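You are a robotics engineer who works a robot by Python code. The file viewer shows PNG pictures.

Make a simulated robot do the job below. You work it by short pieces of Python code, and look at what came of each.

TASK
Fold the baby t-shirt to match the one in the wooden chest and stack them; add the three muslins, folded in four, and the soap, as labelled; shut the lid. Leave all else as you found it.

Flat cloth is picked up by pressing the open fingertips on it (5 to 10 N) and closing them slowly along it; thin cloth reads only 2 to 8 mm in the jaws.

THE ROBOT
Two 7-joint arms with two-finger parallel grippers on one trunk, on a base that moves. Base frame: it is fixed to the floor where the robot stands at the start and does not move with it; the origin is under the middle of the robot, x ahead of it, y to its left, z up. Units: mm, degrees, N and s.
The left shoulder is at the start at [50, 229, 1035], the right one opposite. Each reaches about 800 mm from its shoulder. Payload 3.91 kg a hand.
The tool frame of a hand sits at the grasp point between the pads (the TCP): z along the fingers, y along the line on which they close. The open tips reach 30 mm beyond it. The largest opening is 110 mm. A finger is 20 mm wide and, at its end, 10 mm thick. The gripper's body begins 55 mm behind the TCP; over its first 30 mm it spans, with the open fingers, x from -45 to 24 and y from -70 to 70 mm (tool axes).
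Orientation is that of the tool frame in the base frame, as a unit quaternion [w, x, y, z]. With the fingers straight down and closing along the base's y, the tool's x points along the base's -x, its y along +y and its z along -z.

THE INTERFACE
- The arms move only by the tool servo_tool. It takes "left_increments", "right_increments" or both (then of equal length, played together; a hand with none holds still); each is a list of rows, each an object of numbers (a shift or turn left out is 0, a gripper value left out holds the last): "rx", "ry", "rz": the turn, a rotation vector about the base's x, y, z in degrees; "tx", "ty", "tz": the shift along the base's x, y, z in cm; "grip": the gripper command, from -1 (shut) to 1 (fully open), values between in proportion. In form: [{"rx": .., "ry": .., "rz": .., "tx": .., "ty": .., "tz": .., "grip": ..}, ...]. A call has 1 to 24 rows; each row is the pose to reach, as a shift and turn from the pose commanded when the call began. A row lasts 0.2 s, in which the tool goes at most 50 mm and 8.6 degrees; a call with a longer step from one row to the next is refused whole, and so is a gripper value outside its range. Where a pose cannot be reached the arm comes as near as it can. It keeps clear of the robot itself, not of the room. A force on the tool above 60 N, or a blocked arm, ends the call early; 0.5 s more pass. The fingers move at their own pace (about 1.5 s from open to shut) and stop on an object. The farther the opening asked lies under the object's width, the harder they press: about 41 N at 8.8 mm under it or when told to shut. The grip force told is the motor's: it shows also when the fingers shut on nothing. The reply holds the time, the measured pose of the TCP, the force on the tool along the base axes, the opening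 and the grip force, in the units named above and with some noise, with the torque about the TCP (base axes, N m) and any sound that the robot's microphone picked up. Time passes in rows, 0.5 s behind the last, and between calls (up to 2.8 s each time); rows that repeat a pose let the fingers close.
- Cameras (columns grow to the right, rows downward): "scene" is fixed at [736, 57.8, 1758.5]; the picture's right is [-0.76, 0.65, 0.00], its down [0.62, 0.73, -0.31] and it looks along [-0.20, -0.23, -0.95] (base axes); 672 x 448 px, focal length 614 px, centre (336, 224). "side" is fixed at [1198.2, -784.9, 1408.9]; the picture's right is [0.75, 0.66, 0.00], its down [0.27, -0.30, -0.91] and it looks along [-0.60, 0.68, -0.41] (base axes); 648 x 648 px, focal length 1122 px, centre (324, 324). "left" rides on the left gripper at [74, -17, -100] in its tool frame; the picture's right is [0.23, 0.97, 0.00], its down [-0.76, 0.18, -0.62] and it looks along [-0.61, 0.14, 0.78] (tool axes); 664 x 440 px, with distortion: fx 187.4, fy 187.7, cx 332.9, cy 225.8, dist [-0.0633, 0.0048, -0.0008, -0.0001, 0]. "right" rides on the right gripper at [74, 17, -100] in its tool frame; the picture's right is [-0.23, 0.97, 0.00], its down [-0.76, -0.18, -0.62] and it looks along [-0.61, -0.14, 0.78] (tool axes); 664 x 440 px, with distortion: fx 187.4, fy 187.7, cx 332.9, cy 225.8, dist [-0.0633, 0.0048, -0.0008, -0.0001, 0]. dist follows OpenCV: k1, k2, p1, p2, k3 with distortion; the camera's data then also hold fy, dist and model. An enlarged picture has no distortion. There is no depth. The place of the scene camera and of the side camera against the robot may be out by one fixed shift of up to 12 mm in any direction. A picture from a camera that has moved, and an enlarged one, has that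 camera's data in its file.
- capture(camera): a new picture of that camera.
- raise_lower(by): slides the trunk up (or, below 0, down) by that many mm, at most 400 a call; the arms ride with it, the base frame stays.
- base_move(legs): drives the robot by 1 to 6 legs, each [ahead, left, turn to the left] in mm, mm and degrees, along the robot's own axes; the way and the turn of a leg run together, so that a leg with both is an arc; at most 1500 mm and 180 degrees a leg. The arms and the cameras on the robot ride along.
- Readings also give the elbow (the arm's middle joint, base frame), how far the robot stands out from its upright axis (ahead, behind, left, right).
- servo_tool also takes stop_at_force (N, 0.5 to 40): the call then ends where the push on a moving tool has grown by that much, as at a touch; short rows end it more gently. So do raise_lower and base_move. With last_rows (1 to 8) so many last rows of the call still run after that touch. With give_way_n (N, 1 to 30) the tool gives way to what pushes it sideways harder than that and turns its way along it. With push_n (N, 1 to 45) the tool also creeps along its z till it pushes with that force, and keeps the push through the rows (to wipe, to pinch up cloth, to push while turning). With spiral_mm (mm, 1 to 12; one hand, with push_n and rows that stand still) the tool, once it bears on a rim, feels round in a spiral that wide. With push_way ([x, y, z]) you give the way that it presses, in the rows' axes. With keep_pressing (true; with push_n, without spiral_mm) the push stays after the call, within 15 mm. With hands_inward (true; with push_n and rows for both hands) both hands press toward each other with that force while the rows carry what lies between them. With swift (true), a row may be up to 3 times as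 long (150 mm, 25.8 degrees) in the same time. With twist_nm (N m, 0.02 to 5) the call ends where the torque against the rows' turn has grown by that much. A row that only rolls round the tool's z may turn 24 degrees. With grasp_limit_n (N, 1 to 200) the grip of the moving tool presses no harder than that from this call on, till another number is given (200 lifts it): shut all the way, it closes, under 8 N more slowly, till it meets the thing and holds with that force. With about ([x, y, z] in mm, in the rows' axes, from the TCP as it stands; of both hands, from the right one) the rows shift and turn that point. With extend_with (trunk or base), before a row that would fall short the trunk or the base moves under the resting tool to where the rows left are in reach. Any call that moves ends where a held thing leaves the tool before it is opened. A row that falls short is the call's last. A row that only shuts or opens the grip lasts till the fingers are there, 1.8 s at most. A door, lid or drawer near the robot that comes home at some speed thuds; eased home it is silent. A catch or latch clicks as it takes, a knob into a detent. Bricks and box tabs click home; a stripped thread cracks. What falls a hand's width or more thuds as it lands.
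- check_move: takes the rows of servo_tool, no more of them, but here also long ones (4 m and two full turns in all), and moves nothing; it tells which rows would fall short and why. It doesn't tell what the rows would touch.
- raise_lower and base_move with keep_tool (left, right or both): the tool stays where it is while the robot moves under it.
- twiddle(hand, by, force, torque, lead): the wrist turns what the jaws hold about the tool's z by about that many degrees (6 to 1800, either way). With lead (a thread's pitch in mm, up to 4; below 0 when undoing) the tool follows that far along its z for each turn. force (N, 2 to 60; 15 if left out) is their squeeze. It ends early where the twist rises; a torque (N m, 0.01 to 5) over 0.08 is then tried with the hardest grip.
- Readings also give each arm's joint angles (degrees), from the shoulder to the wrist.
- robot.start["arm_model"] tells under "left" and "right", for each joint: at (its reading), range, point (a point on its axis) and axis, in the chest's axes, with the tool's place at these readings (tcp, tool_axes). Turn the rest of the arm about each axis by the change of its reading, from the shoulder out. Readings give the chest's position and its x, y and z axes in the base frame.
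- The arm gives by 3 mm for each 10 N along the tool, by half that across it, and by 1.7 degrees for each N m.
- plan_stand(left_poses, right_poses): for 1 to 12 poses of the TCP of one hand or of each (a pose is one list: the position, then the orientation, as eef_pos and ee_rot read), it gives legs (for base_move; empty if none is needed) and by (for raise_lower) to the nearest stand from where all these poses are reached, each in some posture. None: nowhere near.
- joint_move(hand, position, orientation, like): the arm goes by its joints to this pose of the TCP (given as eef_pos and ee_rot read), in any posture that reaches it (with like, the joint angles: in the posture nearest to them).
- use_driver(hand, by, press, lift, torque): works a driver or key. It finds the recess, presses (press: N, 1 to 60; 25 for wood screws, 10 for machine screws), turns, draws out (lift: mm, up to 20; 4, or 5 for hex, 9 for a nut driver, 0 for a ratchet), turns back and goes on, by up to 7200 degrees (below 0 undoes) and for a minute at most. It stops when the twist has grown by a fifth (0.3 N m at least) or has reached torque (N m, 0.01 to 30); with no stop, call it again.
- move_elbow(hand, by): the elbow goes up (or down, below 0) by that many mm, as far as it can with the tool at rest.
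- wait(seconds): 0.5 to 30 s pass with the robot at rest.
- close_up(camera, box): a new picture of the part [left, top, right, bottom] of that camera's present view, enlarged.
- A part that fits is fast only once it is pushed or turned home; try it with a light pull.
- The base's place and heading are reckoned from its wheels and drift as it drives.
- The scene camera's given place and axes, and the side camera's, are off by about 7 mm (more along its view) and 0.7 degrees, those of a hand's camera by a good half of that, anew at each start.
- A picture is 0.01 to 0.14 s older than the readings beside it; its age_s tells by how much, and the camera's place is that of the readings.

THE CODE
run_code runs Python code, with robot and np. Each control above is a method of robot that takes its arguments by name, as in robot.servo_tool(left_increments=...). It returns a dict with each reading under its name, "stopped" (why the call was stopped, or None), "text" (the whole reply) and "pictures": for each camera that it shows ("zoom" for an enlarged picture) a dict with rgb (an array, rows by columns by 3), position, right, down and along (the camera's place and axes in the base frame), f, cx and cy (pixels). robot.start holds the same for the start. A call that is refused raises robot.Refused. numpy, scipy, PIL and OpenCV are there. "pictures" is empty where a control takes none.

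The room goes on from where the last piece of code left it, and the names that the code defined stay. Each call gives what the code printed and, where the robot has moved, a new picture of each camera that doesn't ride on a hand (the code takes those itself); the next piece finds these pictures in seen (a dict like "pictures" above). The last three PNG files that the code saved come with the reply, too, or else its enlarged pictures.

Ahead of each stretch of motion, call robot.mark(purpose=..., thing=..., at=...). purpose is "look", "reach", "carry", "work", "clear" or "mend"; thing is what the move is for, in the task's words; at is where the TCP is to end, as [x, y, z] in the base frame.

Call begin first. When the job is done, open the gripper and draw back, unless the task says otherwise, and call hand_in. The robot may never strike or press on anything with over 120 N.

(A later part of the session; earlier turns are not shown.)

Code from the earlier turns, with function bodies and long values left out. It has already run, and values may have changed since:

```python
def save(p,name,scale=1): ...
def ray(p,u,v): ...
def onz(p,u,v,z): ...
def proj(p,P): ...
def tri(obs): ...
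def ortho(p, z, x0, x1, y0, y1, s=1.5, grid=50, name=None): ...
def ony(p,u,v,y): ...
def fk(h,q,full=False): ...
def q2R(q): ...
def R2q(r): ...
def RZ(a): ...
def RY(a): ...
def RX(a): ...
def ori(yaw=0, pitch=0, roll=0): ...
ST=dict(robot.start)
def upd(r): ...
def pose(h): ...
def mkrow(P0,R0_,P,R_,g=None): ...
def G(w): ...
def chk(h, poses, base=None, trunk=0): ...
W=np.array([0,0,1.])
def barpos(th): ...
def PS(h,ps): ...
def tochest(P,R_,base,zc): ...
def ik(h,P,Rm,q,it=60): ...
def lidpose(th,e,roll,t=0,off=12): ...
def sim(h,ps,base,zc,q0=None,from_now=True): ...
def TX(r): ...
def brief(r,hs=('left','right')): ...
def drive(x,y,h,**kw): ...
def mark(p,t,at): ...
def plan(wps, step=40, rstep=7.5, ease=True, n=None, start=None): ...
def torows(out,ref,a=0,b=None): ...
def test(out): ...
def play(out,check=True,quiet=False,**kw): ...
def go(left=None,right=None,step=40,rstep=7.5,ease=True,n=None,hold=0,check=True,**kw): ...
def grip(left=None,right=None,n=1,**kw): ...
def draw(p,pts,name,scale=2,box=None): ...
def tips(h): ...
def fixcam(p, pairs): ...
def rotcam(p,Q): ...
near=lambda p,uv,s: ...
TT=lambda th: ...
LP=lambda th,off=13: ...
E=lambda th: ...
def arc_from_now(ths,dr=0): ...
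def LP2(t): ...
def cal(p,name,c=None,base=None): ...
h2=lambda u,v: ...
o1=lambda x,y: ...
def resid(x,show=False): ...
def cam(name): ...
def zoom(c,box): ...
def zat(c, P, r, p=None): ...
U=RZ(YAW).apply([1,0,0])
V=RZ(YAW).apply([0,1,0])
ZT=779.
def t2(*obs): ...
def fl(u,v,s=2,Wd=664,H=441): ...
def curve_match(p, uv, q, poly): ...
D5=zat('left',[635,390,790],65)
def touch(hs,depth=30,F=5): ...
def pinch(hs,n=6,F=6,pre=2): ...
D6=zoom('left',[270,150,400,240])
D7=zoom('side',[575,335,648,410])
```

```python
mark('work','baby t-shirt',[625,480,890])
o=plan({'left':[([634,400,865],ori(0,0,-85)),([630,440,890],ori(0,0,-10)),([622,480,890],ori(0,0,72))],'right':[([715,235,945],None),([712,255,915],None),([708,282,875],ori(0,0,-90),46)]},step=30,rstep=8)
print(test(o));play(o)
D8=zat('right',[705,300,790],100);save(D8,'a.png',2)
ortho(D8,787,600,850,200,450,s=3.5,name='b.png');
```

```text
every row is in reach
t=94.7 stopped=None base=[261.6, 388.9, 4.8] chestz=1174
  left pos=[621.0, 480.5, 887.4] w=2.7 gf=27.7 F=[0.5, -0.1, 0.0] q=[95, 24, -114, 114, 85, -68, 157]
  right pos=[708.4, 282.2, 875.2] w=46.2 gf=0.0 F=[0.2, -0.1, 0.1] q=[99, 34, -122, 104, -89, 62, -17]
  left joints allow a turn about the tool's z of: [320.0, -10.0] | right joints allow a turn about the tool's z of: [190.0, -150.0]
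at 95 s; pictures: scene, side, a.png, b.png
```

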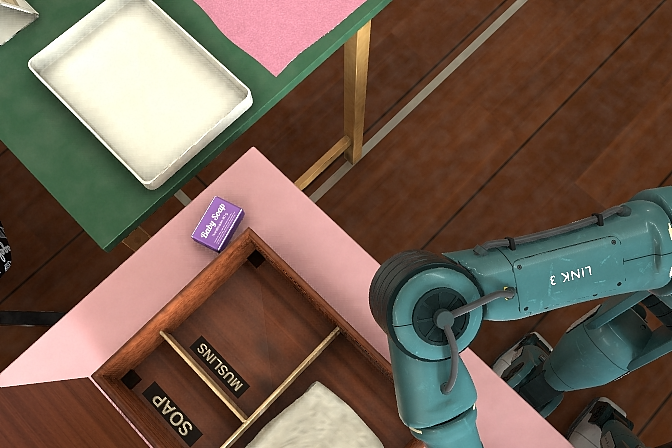

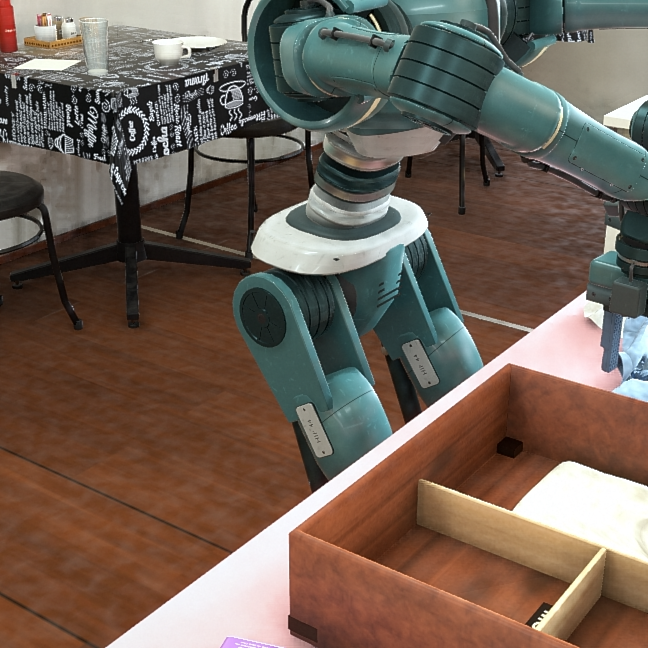

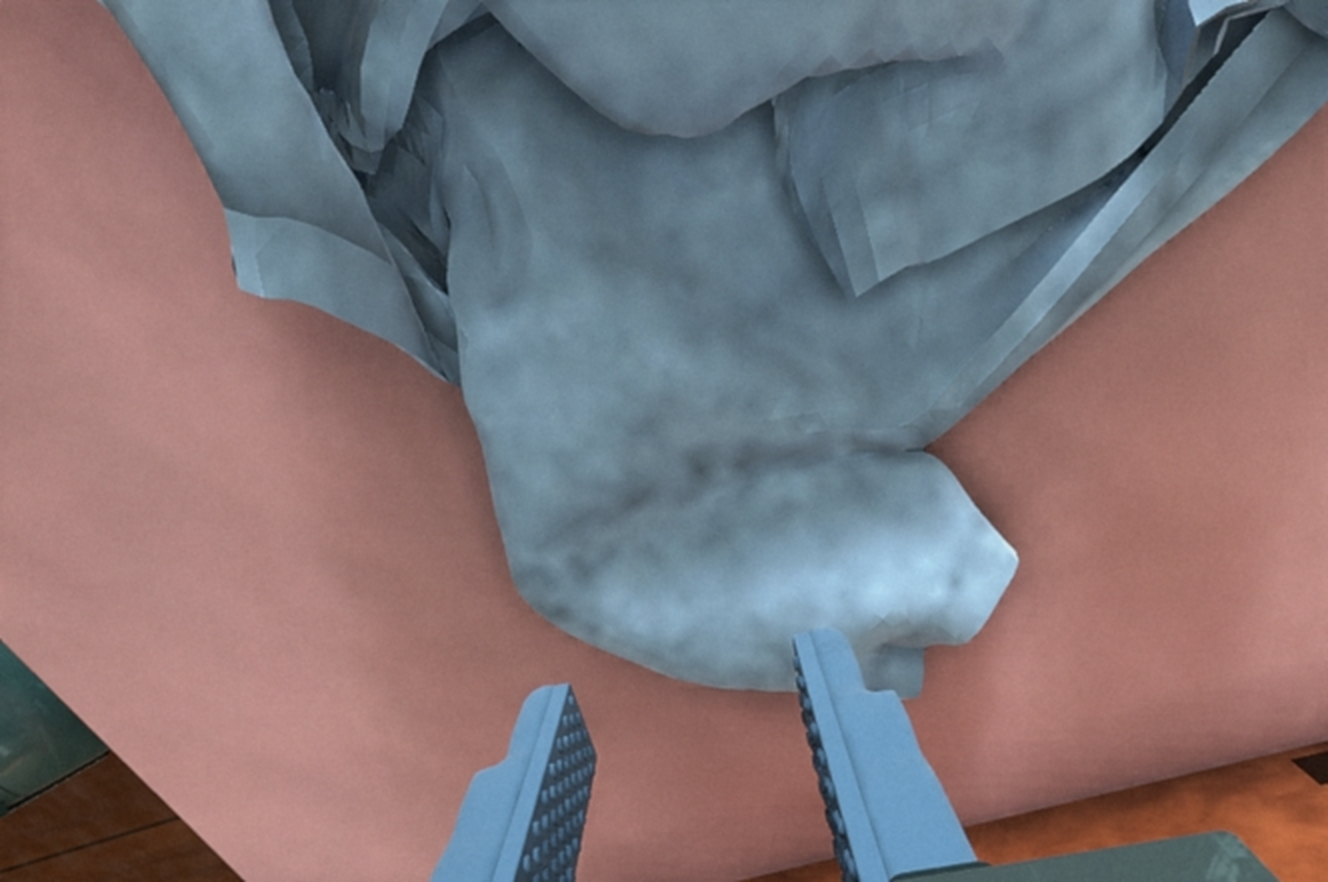

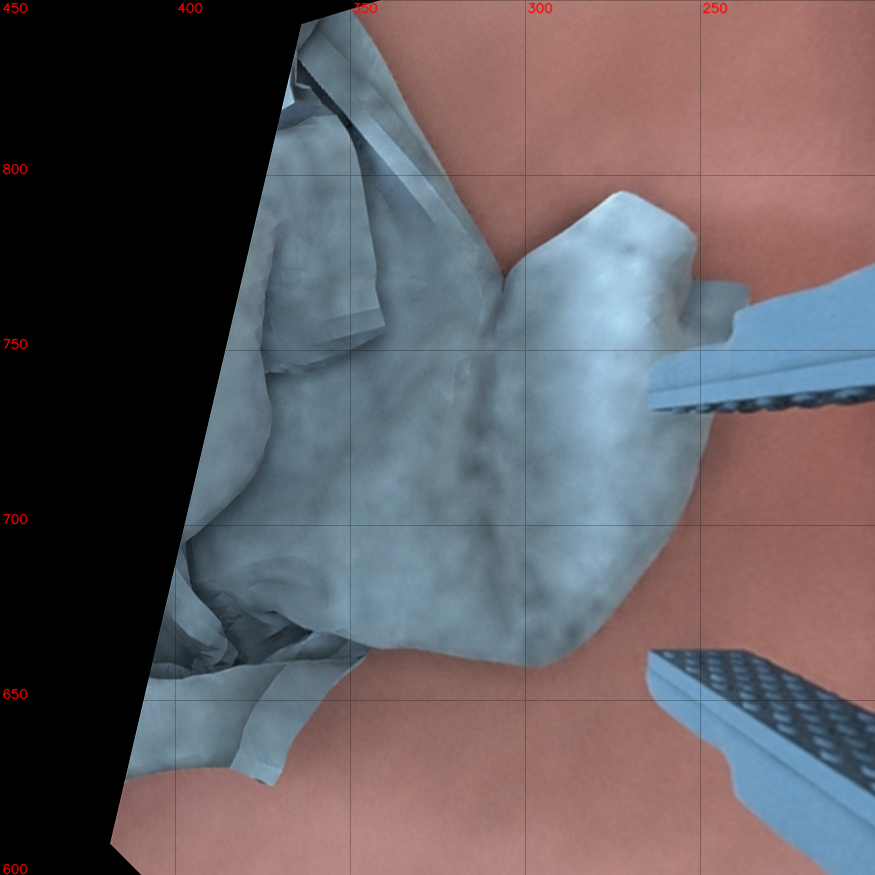

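```python
mark('reach','right shoulder of the baby t-shirt',[672,295,815])
go(right=[([676,293,845],None),([672,294,821],None)],step=22)
pinch(['right'],pre=4)
D6=zoom('right',[270,150,400,240]);save(D6,'a.png',1.5)
```

```text
t=96.3 stopped=None base=[261.6, 388.9, 4.8] chestz=1173
  right pos=[671.9, 293.5, 820.3] w=46.2 gf=0.1 F=[0.2, -0.2, 0.0] q=[93, 30, -126, 107, -98, 57, -7]
  right joints allow a turn about the tool's z of: [180.0, -160.0]
t=99.9 stopped=None base=[261.6, 388.9, 4.8] chestz=1173
  right pos=[672.4, 294.2, 811.4] w=3.1 gf=31.1 F=[1.0, -0.1, 6.6] q=[92, 30, -126, 106, -99, 56, -7]
  right joints allow a turn about the tool's z of: [180.0, -160.0]
at 100 s; pictures: scene, side, a.png
```

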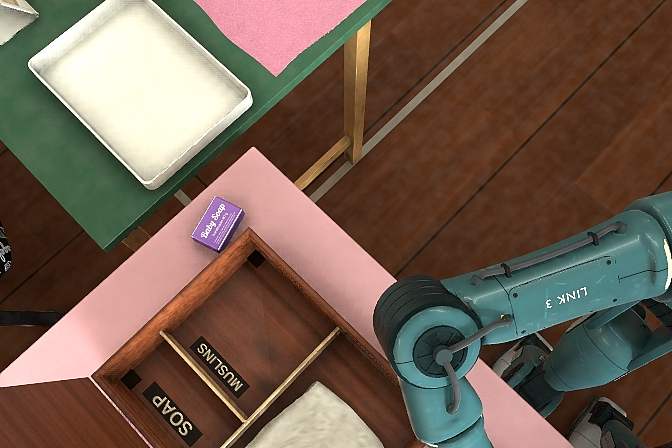

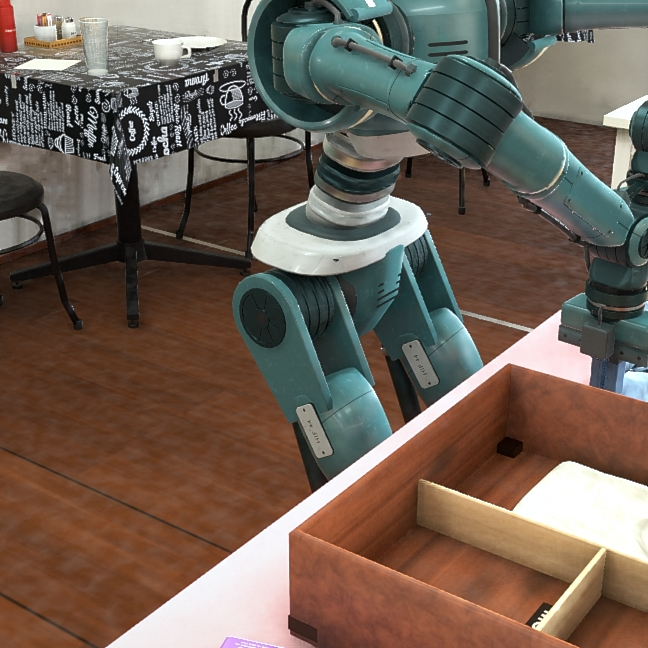

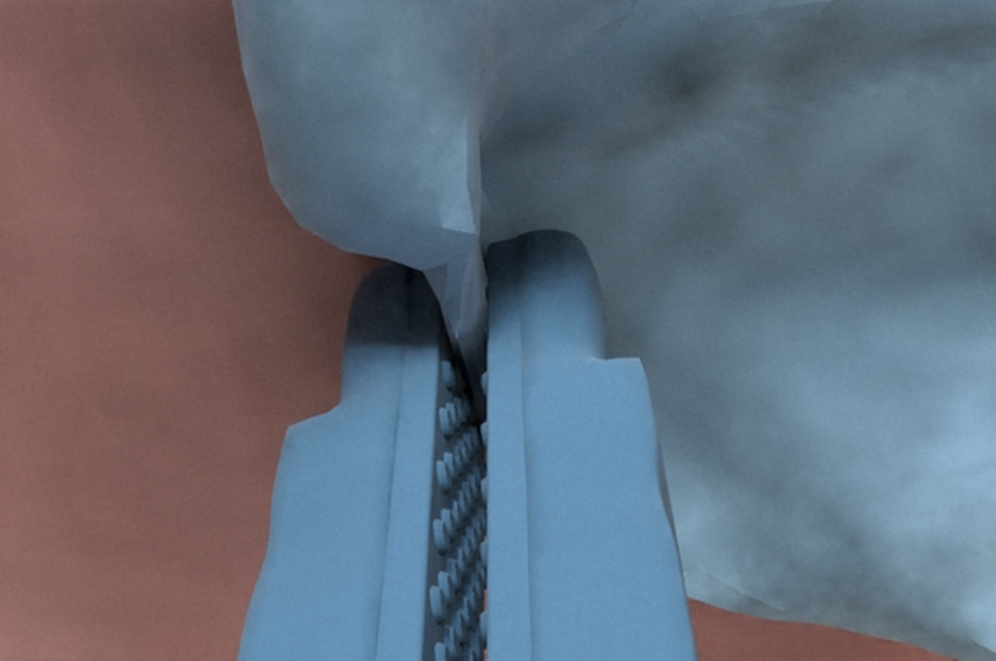

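```python
mark('work','baby t-shirt',[600,300,1190])
o=plan({'left':[([618,475,950],ori(0,0,75)),([590,420,1190],ori(5,10,70))],'right':[([660,265,930],ori(3,0,-90)),([610,195,1190],ori(5,10,-90))]},step=32)
print(test(o));play(o)
D1=zoom('side',[440,20,648,380]);save(D1,'a.png',1.5)
save(cam('left'),'b.png',1.5);save(cam('right'),'c.png',1.5)
```

```text
every row is in reach
t=103.2 stopped=None base=[261.6, 388.9, 4.8] chestz=1173
  left pos=[590.2, 420.7, 1190.7] w=2.7 gf=27.8 F=[-0.2, -0.1, 0.1] q=[126, 17, -86, 108, 118, -93, 163]
  right pos=[609.5, 194.8, 1188.4] w=3.1 gf=31.7 F=[0.1, 0.1, 0.0] q=[142, 59, -104, 125, -60, 97, -25]
  left joints allow a turn about the tool's z of: [340.0, -40.0] | right joints allow a turn about the tool's z of: [200.0, -150.0]
at 105 s; pictures: scene, side, a.png, b.png, c.png
```

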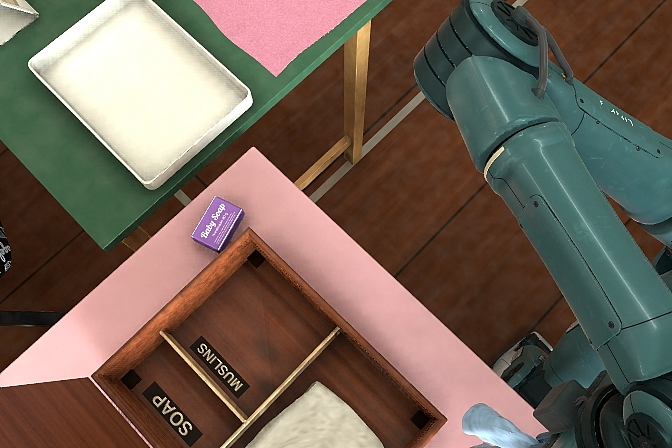

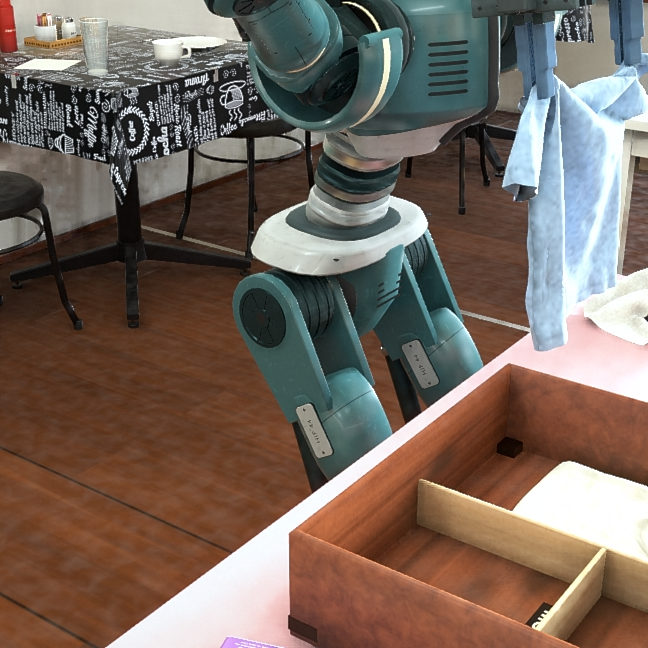

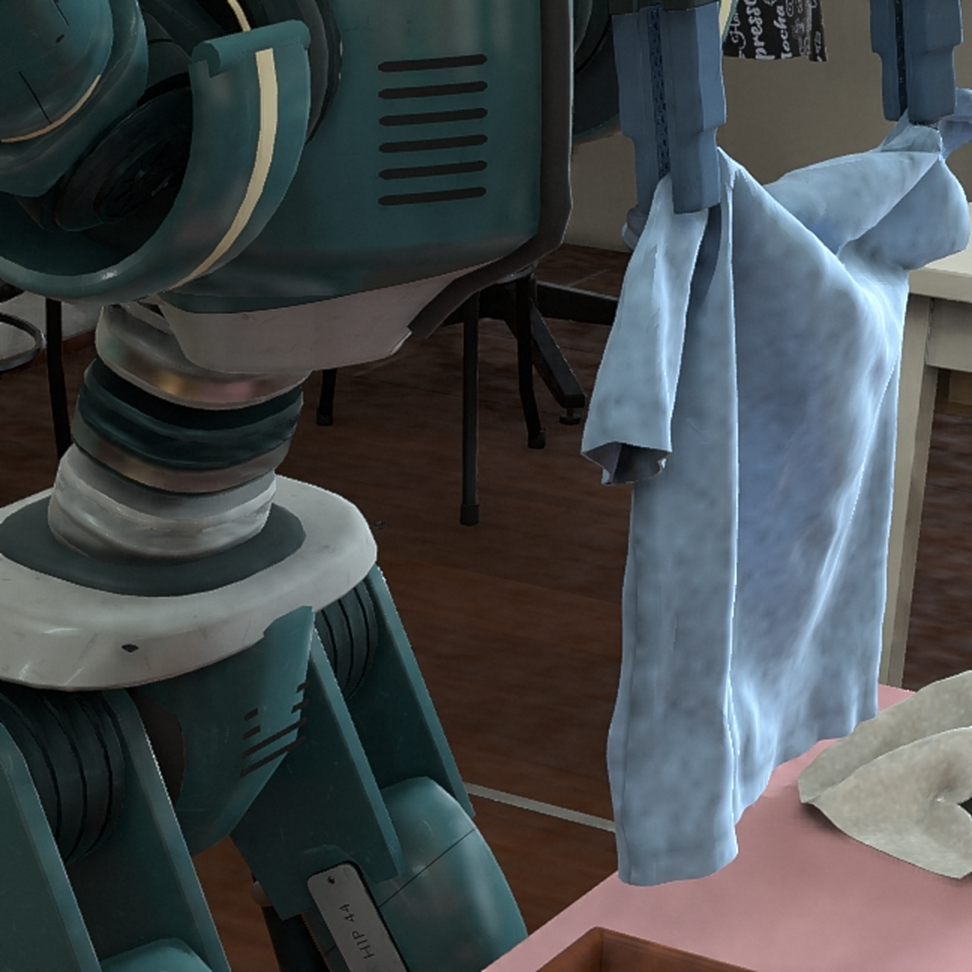

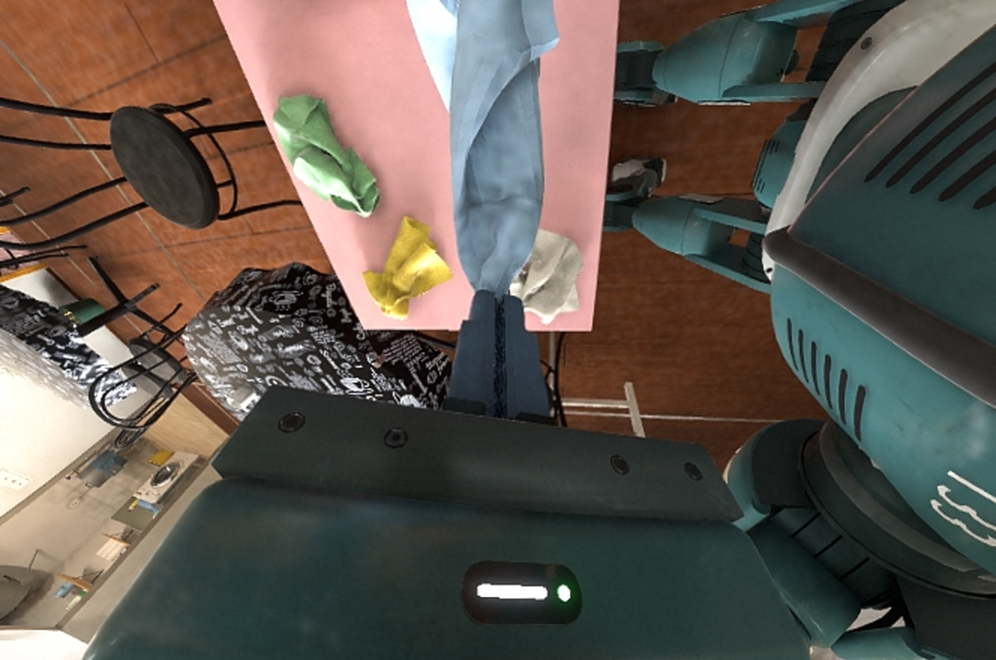

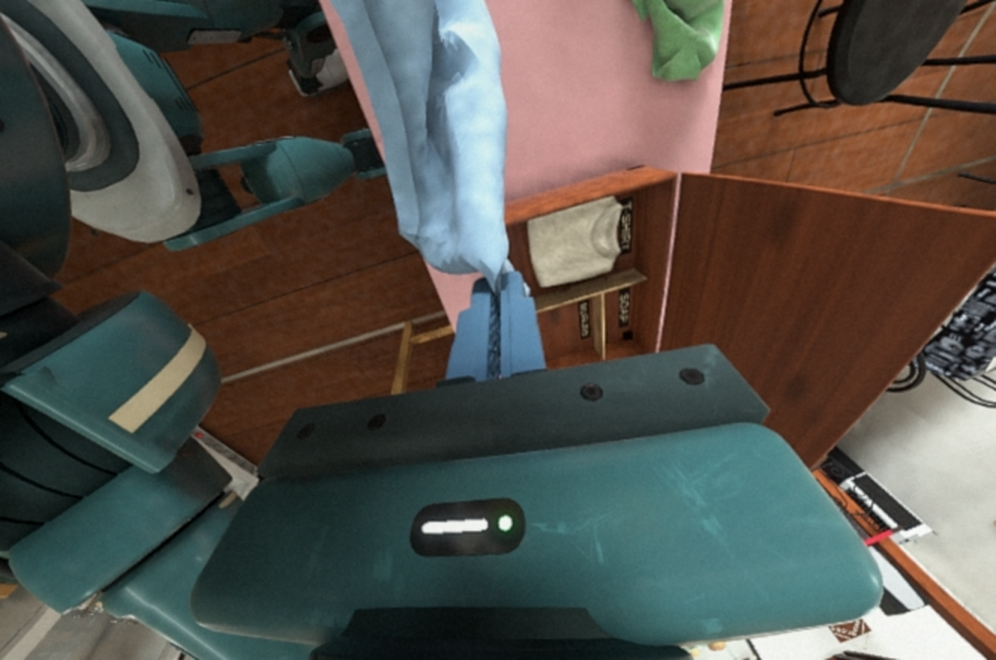

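```python
PL,_=pose('left');PR,_=pose('right')
go(left=[(PL+16*V,None)],right=[(PR-16*V,None)],step=8,hold=2)
D1=zoom('side',[440,20,648,380]);save(D1,'a.png',1.5)
save(cam('left'),'b.png',1.5);save(cam('right'),'c.png',1.5)
```

```text
t=106.3 stopped=None base=[261.6, 388.9, 4.8] chestz=1174
  left pos=[588.5, 436.2, 1190.0] w=2.7 gf=27.3 F=[0.1, -0.3, 0.5] q=[127, 20, -87, 110, 118, -93, 162]
  right pos=[610.7, 179.1, 1187.4] w=3.1 gf=30.6 F=[0.0, 0.3, 0.1] q=[142, 62, -104, 126, -61, 98, -27]
  left joints allow a turn about the tool's z of: [340.0, -40.0] | right joints allow a turn about the tool's z of: [200.0, -150.0]
at 107 s; pictures: scene, side, a.png, b.png, c.png
```

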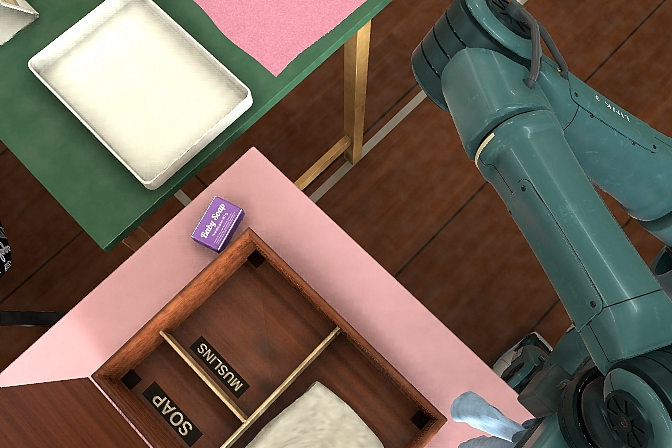

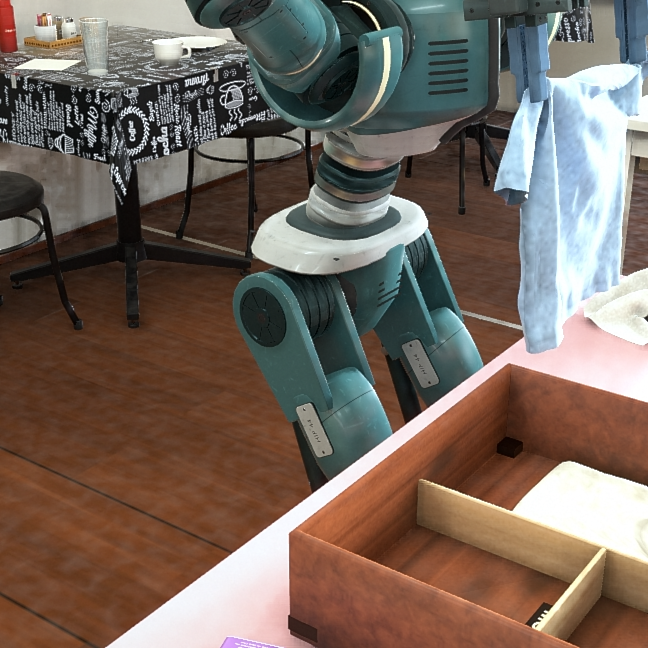

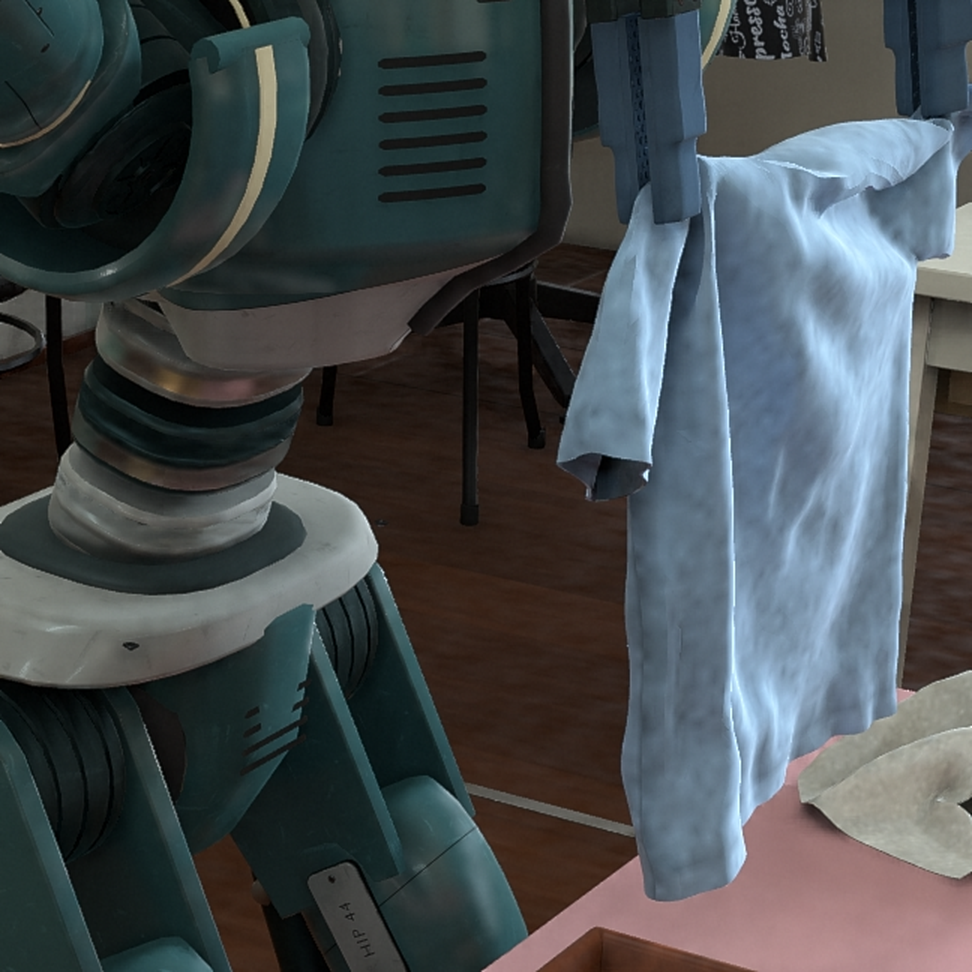

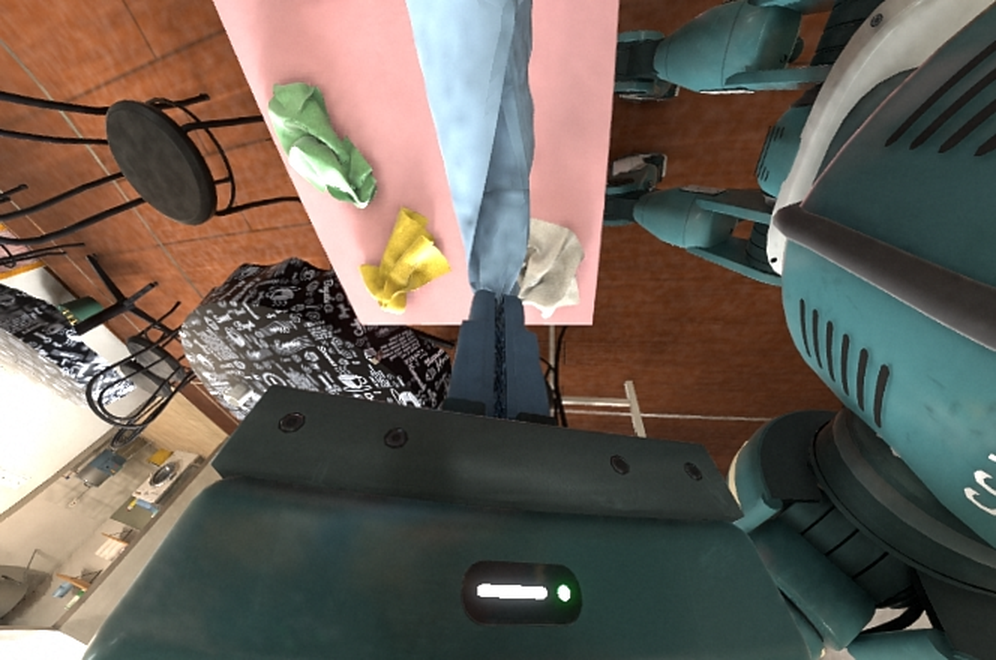

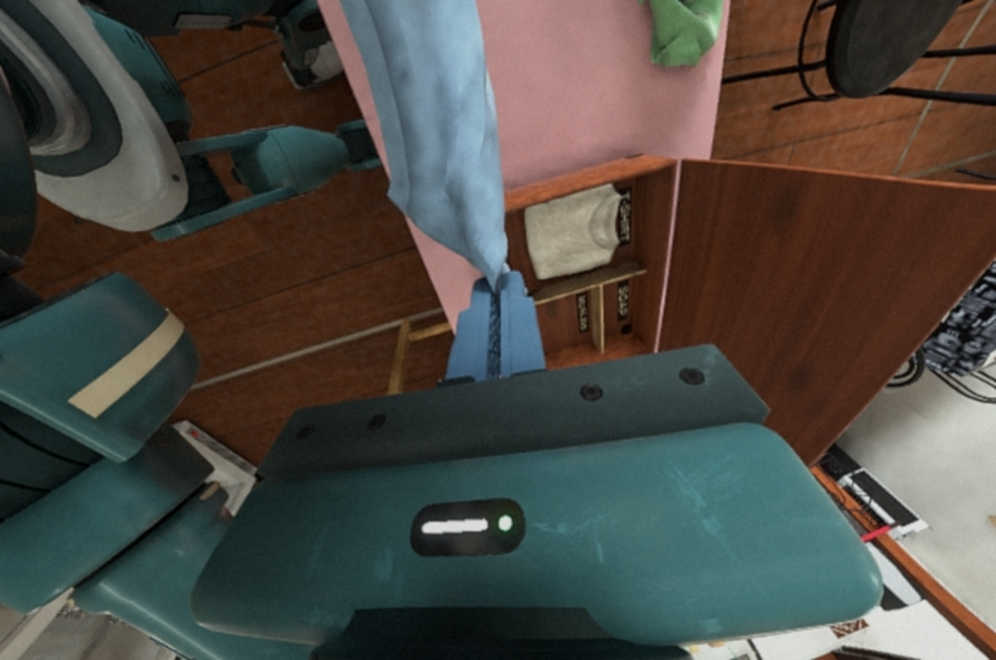

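```python
FR=np.array([558,222,0.]);FL=FR+256*V
def both(u,z,pl,rl=62):
    return (FL+u*U+z*W,ori(5,pl,rl)),(FR+u*U+z*W,ori(5,pl,-90))
seq=[both(160,1165,15),both(312,1135,20),both(312,1112,20),both(285,1075,20),both(150,935,15),both(50,858,10),both(0,840,8)]
mark('work','baby t-shirt',FR+840*W)
o=plan({'left':[s[0] for s in seq[:3]],'right':[s[1] for s in seq[:3]]},step=28);play(o)
robot.wait(seconds=.6)
o=plan({'left':[s[0] for s in seq[3:]],'right':[s[1] for s in seq[3:]]},step=24);play(o)
save(cam('left'),'b.png',2);save(cam('right'),'c.png',2)
```

```text
t=109.4 stopped=None base=[261.6, 388.9, 4.8] chestz=1174
  left pos=[843.9, 507.0, 1111.8] w=2.7 gf=27.4 F=[0.4, 0.3, 0.4] q=[109, 18, -99, 74, 92, -81, 119]
  right pos=[869.3, 252.2, 1112.3] w=3.1 gf=30.6 F=[0.2, 0.5, 0.6] q=[117, 33, -111, 81, -81, 74, -45]
  left joints allow a turn about the tool's z of: [290.0, -50.0] | right joints allow a turn about the tool's z of: [220.0, -120.0]
t=114.9 stopped=None base=[261.6, 388.9, 4.8] chestz=1173
  left pos=[532.6, 477.5, 840.3] w=2.7 gf=27.0 F=[0.1, 0.1, 0.3] q=[76, 26, -110, 130, 55, -82, 173]
  right pos=[557.0, 221.9, 840.0] w=3.1 gf=31.3 F=[0.4, -0.1, 0.1] q=[86, 54, -124, 140, -131, 69, 6]
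  left joints allow a turn about the tool's z of: [360.0, -30.0] | right joints allow a turn about the tool's z of: [180.0, -190.0]
at 115 s; pictures: scene, side, b.png, c.png
```

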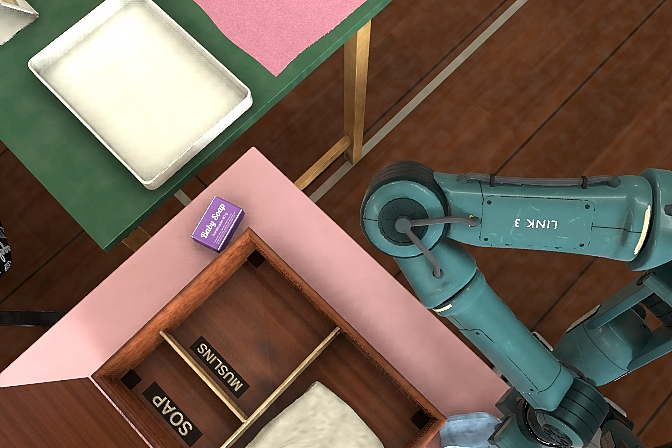

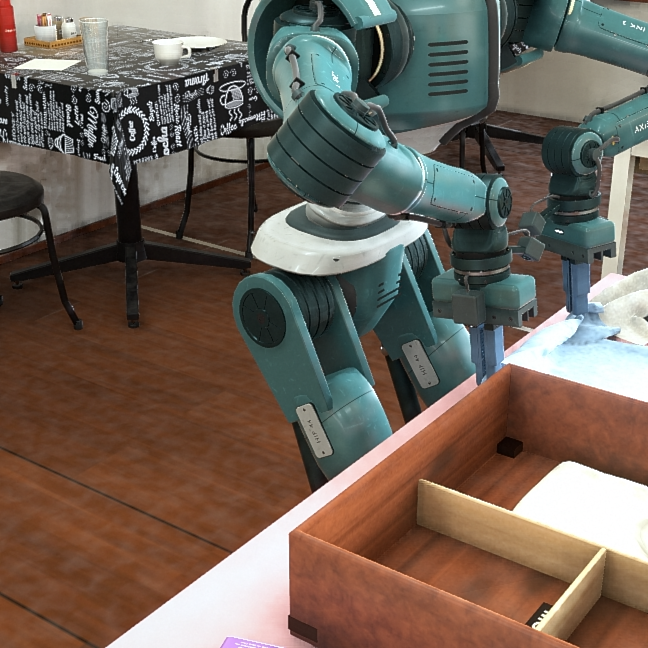

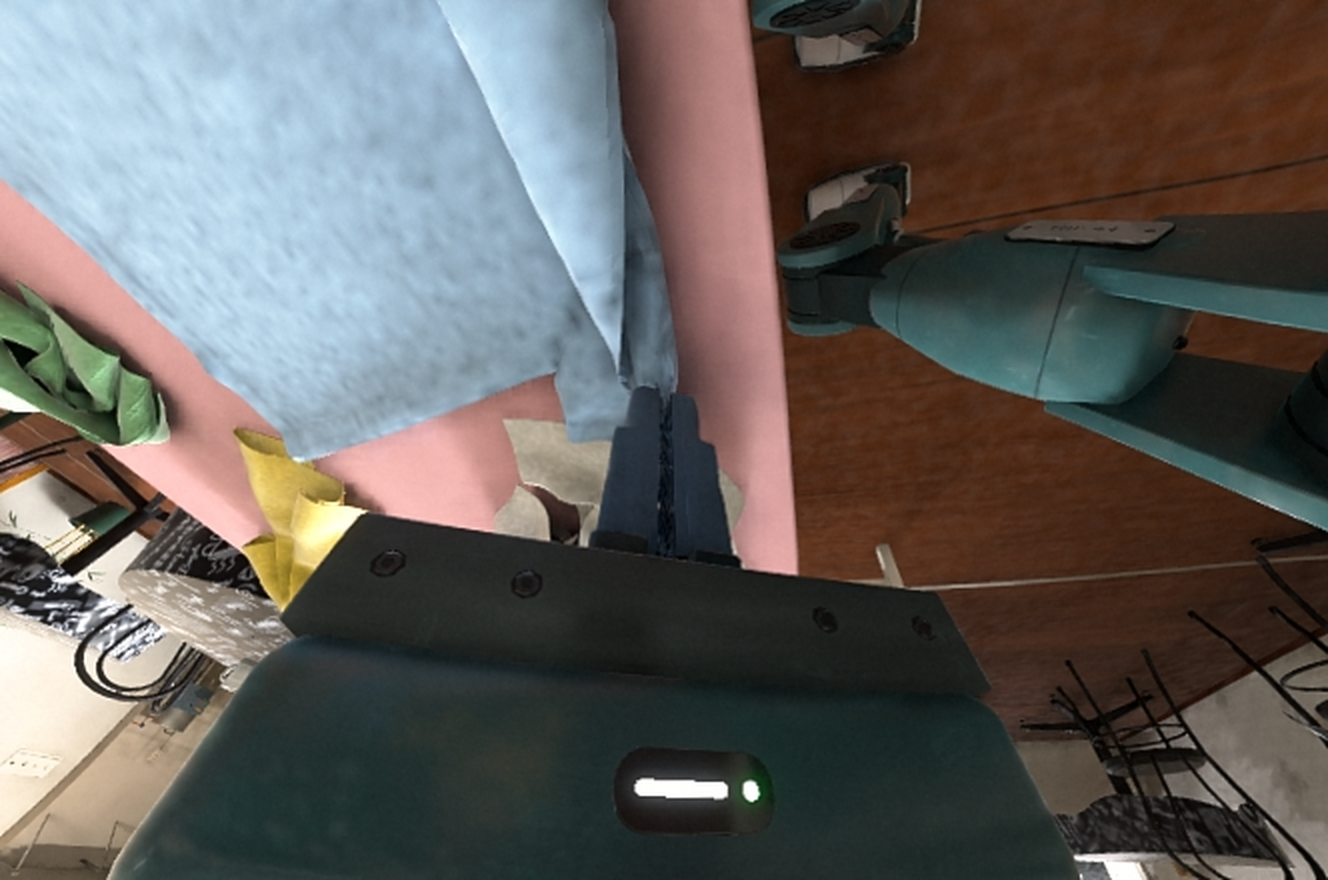

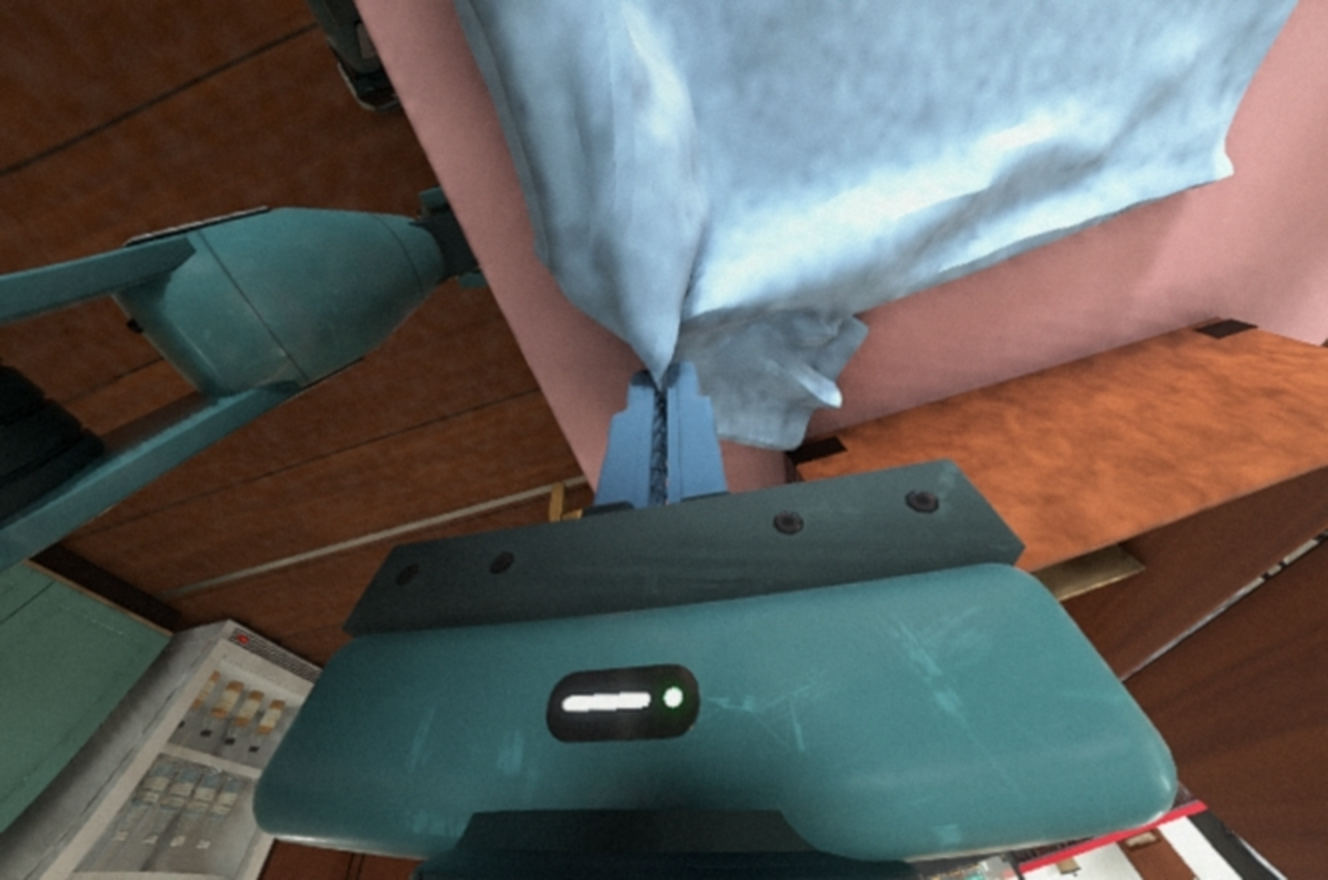

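```python
PL,_=pose('left');PR,_=pose('right')
go(left=[(PL-19*W-3*V,None)],right=[(PR-21*W+3*V,None)],step=12,check=False)
mark('clear','baby t-shirt',[640,250,990])
grip(left=26,right=26)
o=plan({'left':[(PL+30*W+5*U,None,26),([600,510,950],ori(5,0,30),40),([650,520,1000],ori(5,0,0),60)],'right':[(PR+30*W+10*U,None,26),([610,250,950],ori(5,0,-60),40),([660,290,1010],ori(5,0,-20),100)]},step=35)
print(test(o));play(o)
Ra=cam('right');La=cam('left')
ortho(Ra,783,470,900,130,580,s=2.2,name='a.png');ortho(La,783,470,900,130,580,s=2.2,name='b.png');
```

```text
t=116.0 stopped=None base=[261.6, 388.9, 4.8] chestz=1173
  left pos=[533.0, 474.4, 821.4] w=2.7 gf=27.3 F=[-0.1, 0.1, 1.1] q=[69, 26, -107, 127, 50, -84, 170]
  right pos=[556.4, 224.9, 818.6] w=3.1 gf=30.8 F=[0.1, -0.1, 0.3] q=[82, 52, -125, 137, -134, 68, 8]
  left joints allow a turn about the tool's z of: [360.0, -50.0] | right joints allow a turn about the tool's z of: [180.0, -190.0]
t=116.9 stopped=None base=[261.6, 388.9, 4.8] chestz=1173
  left pos=[533.0, 474.4, 821.6] w=25.6 gf=0.1 F=[-0.1, -0.3, 0.4] q=[69, 26, -108, 127, 50, -84, 170]
  right pos=[556.4, 224.9, 818.8] w=26.2 gf=0.0 F=[0.0, -0.1, 0.3] q=[82, 52, -125, 137, -134, 68, 8]
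  left joints allow a turn about the tool's z of: [360.0, -50.0] | right joints allow a turn about the tool's z of: [180.0, -190.0]
every row is in reach
t=119.9 stopped=None base=[261.6, 388.9, 4.8] chestz=1174
  left pos=[650.4, 519.1, 999.7] w=59.6 gf=0.0 F=[0.1, 0.3, 0.2] q=[89, 34, -86, 113, 91, -94, 79]
  right pos=[661.2, 290.1, 1010.1] w=100.0 gf=0.0 F=[0.1, -0.1, -0.1] q=[108, 40, -105, 118, -79, 81, -85]
  left joints allow a turn about the tool's z of: [250.0, -90.0] | right joints allow a turn about the tool's z of: [270.0, -80.0]
at 120 s; pictures: scene, side, a.png, b.png
```

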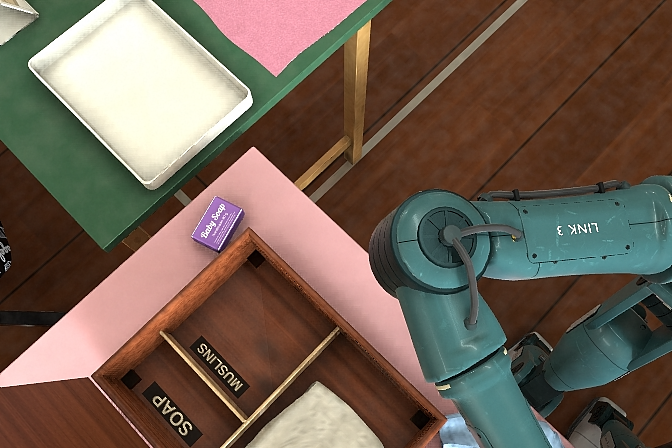

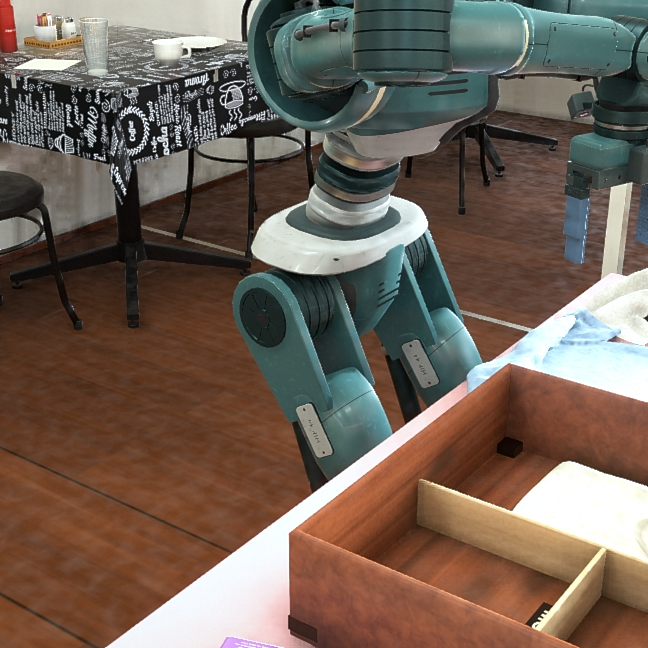

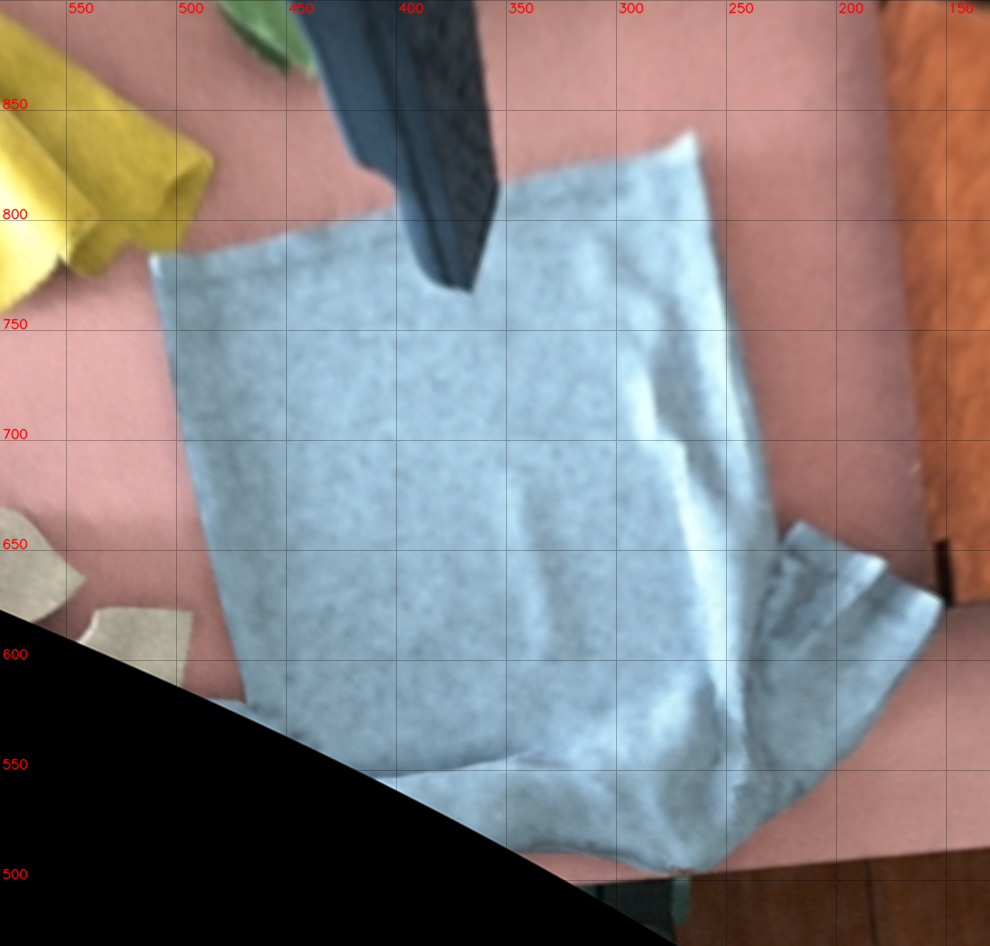

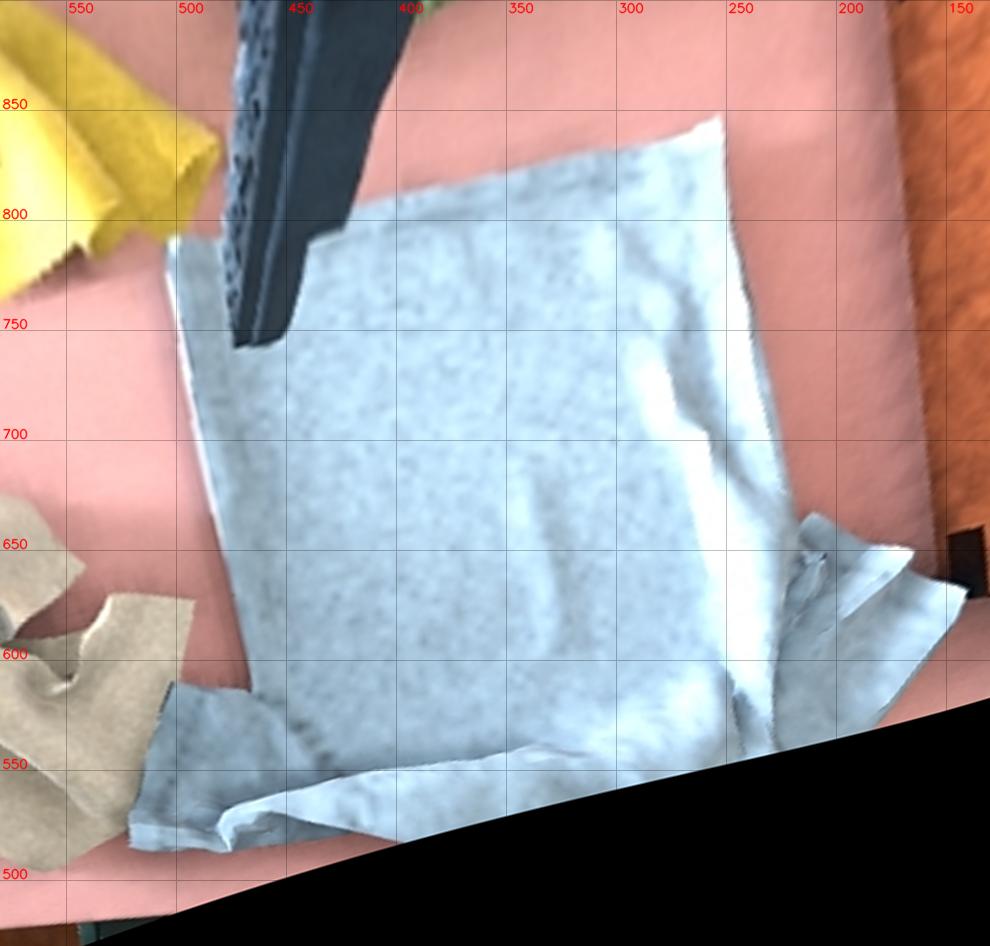

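```python
D1=zoom('side',[460,295,640,400]);save(D1,'a.png',1.6)
D2=zat('left',[560,440,785],100);save(D2,'b.png',2)
D3=zat('right',[570,260,785],120);save(D3,'c.png',2)
```

```text
at 120 s; pictures: a.png, b.png, c.png
```

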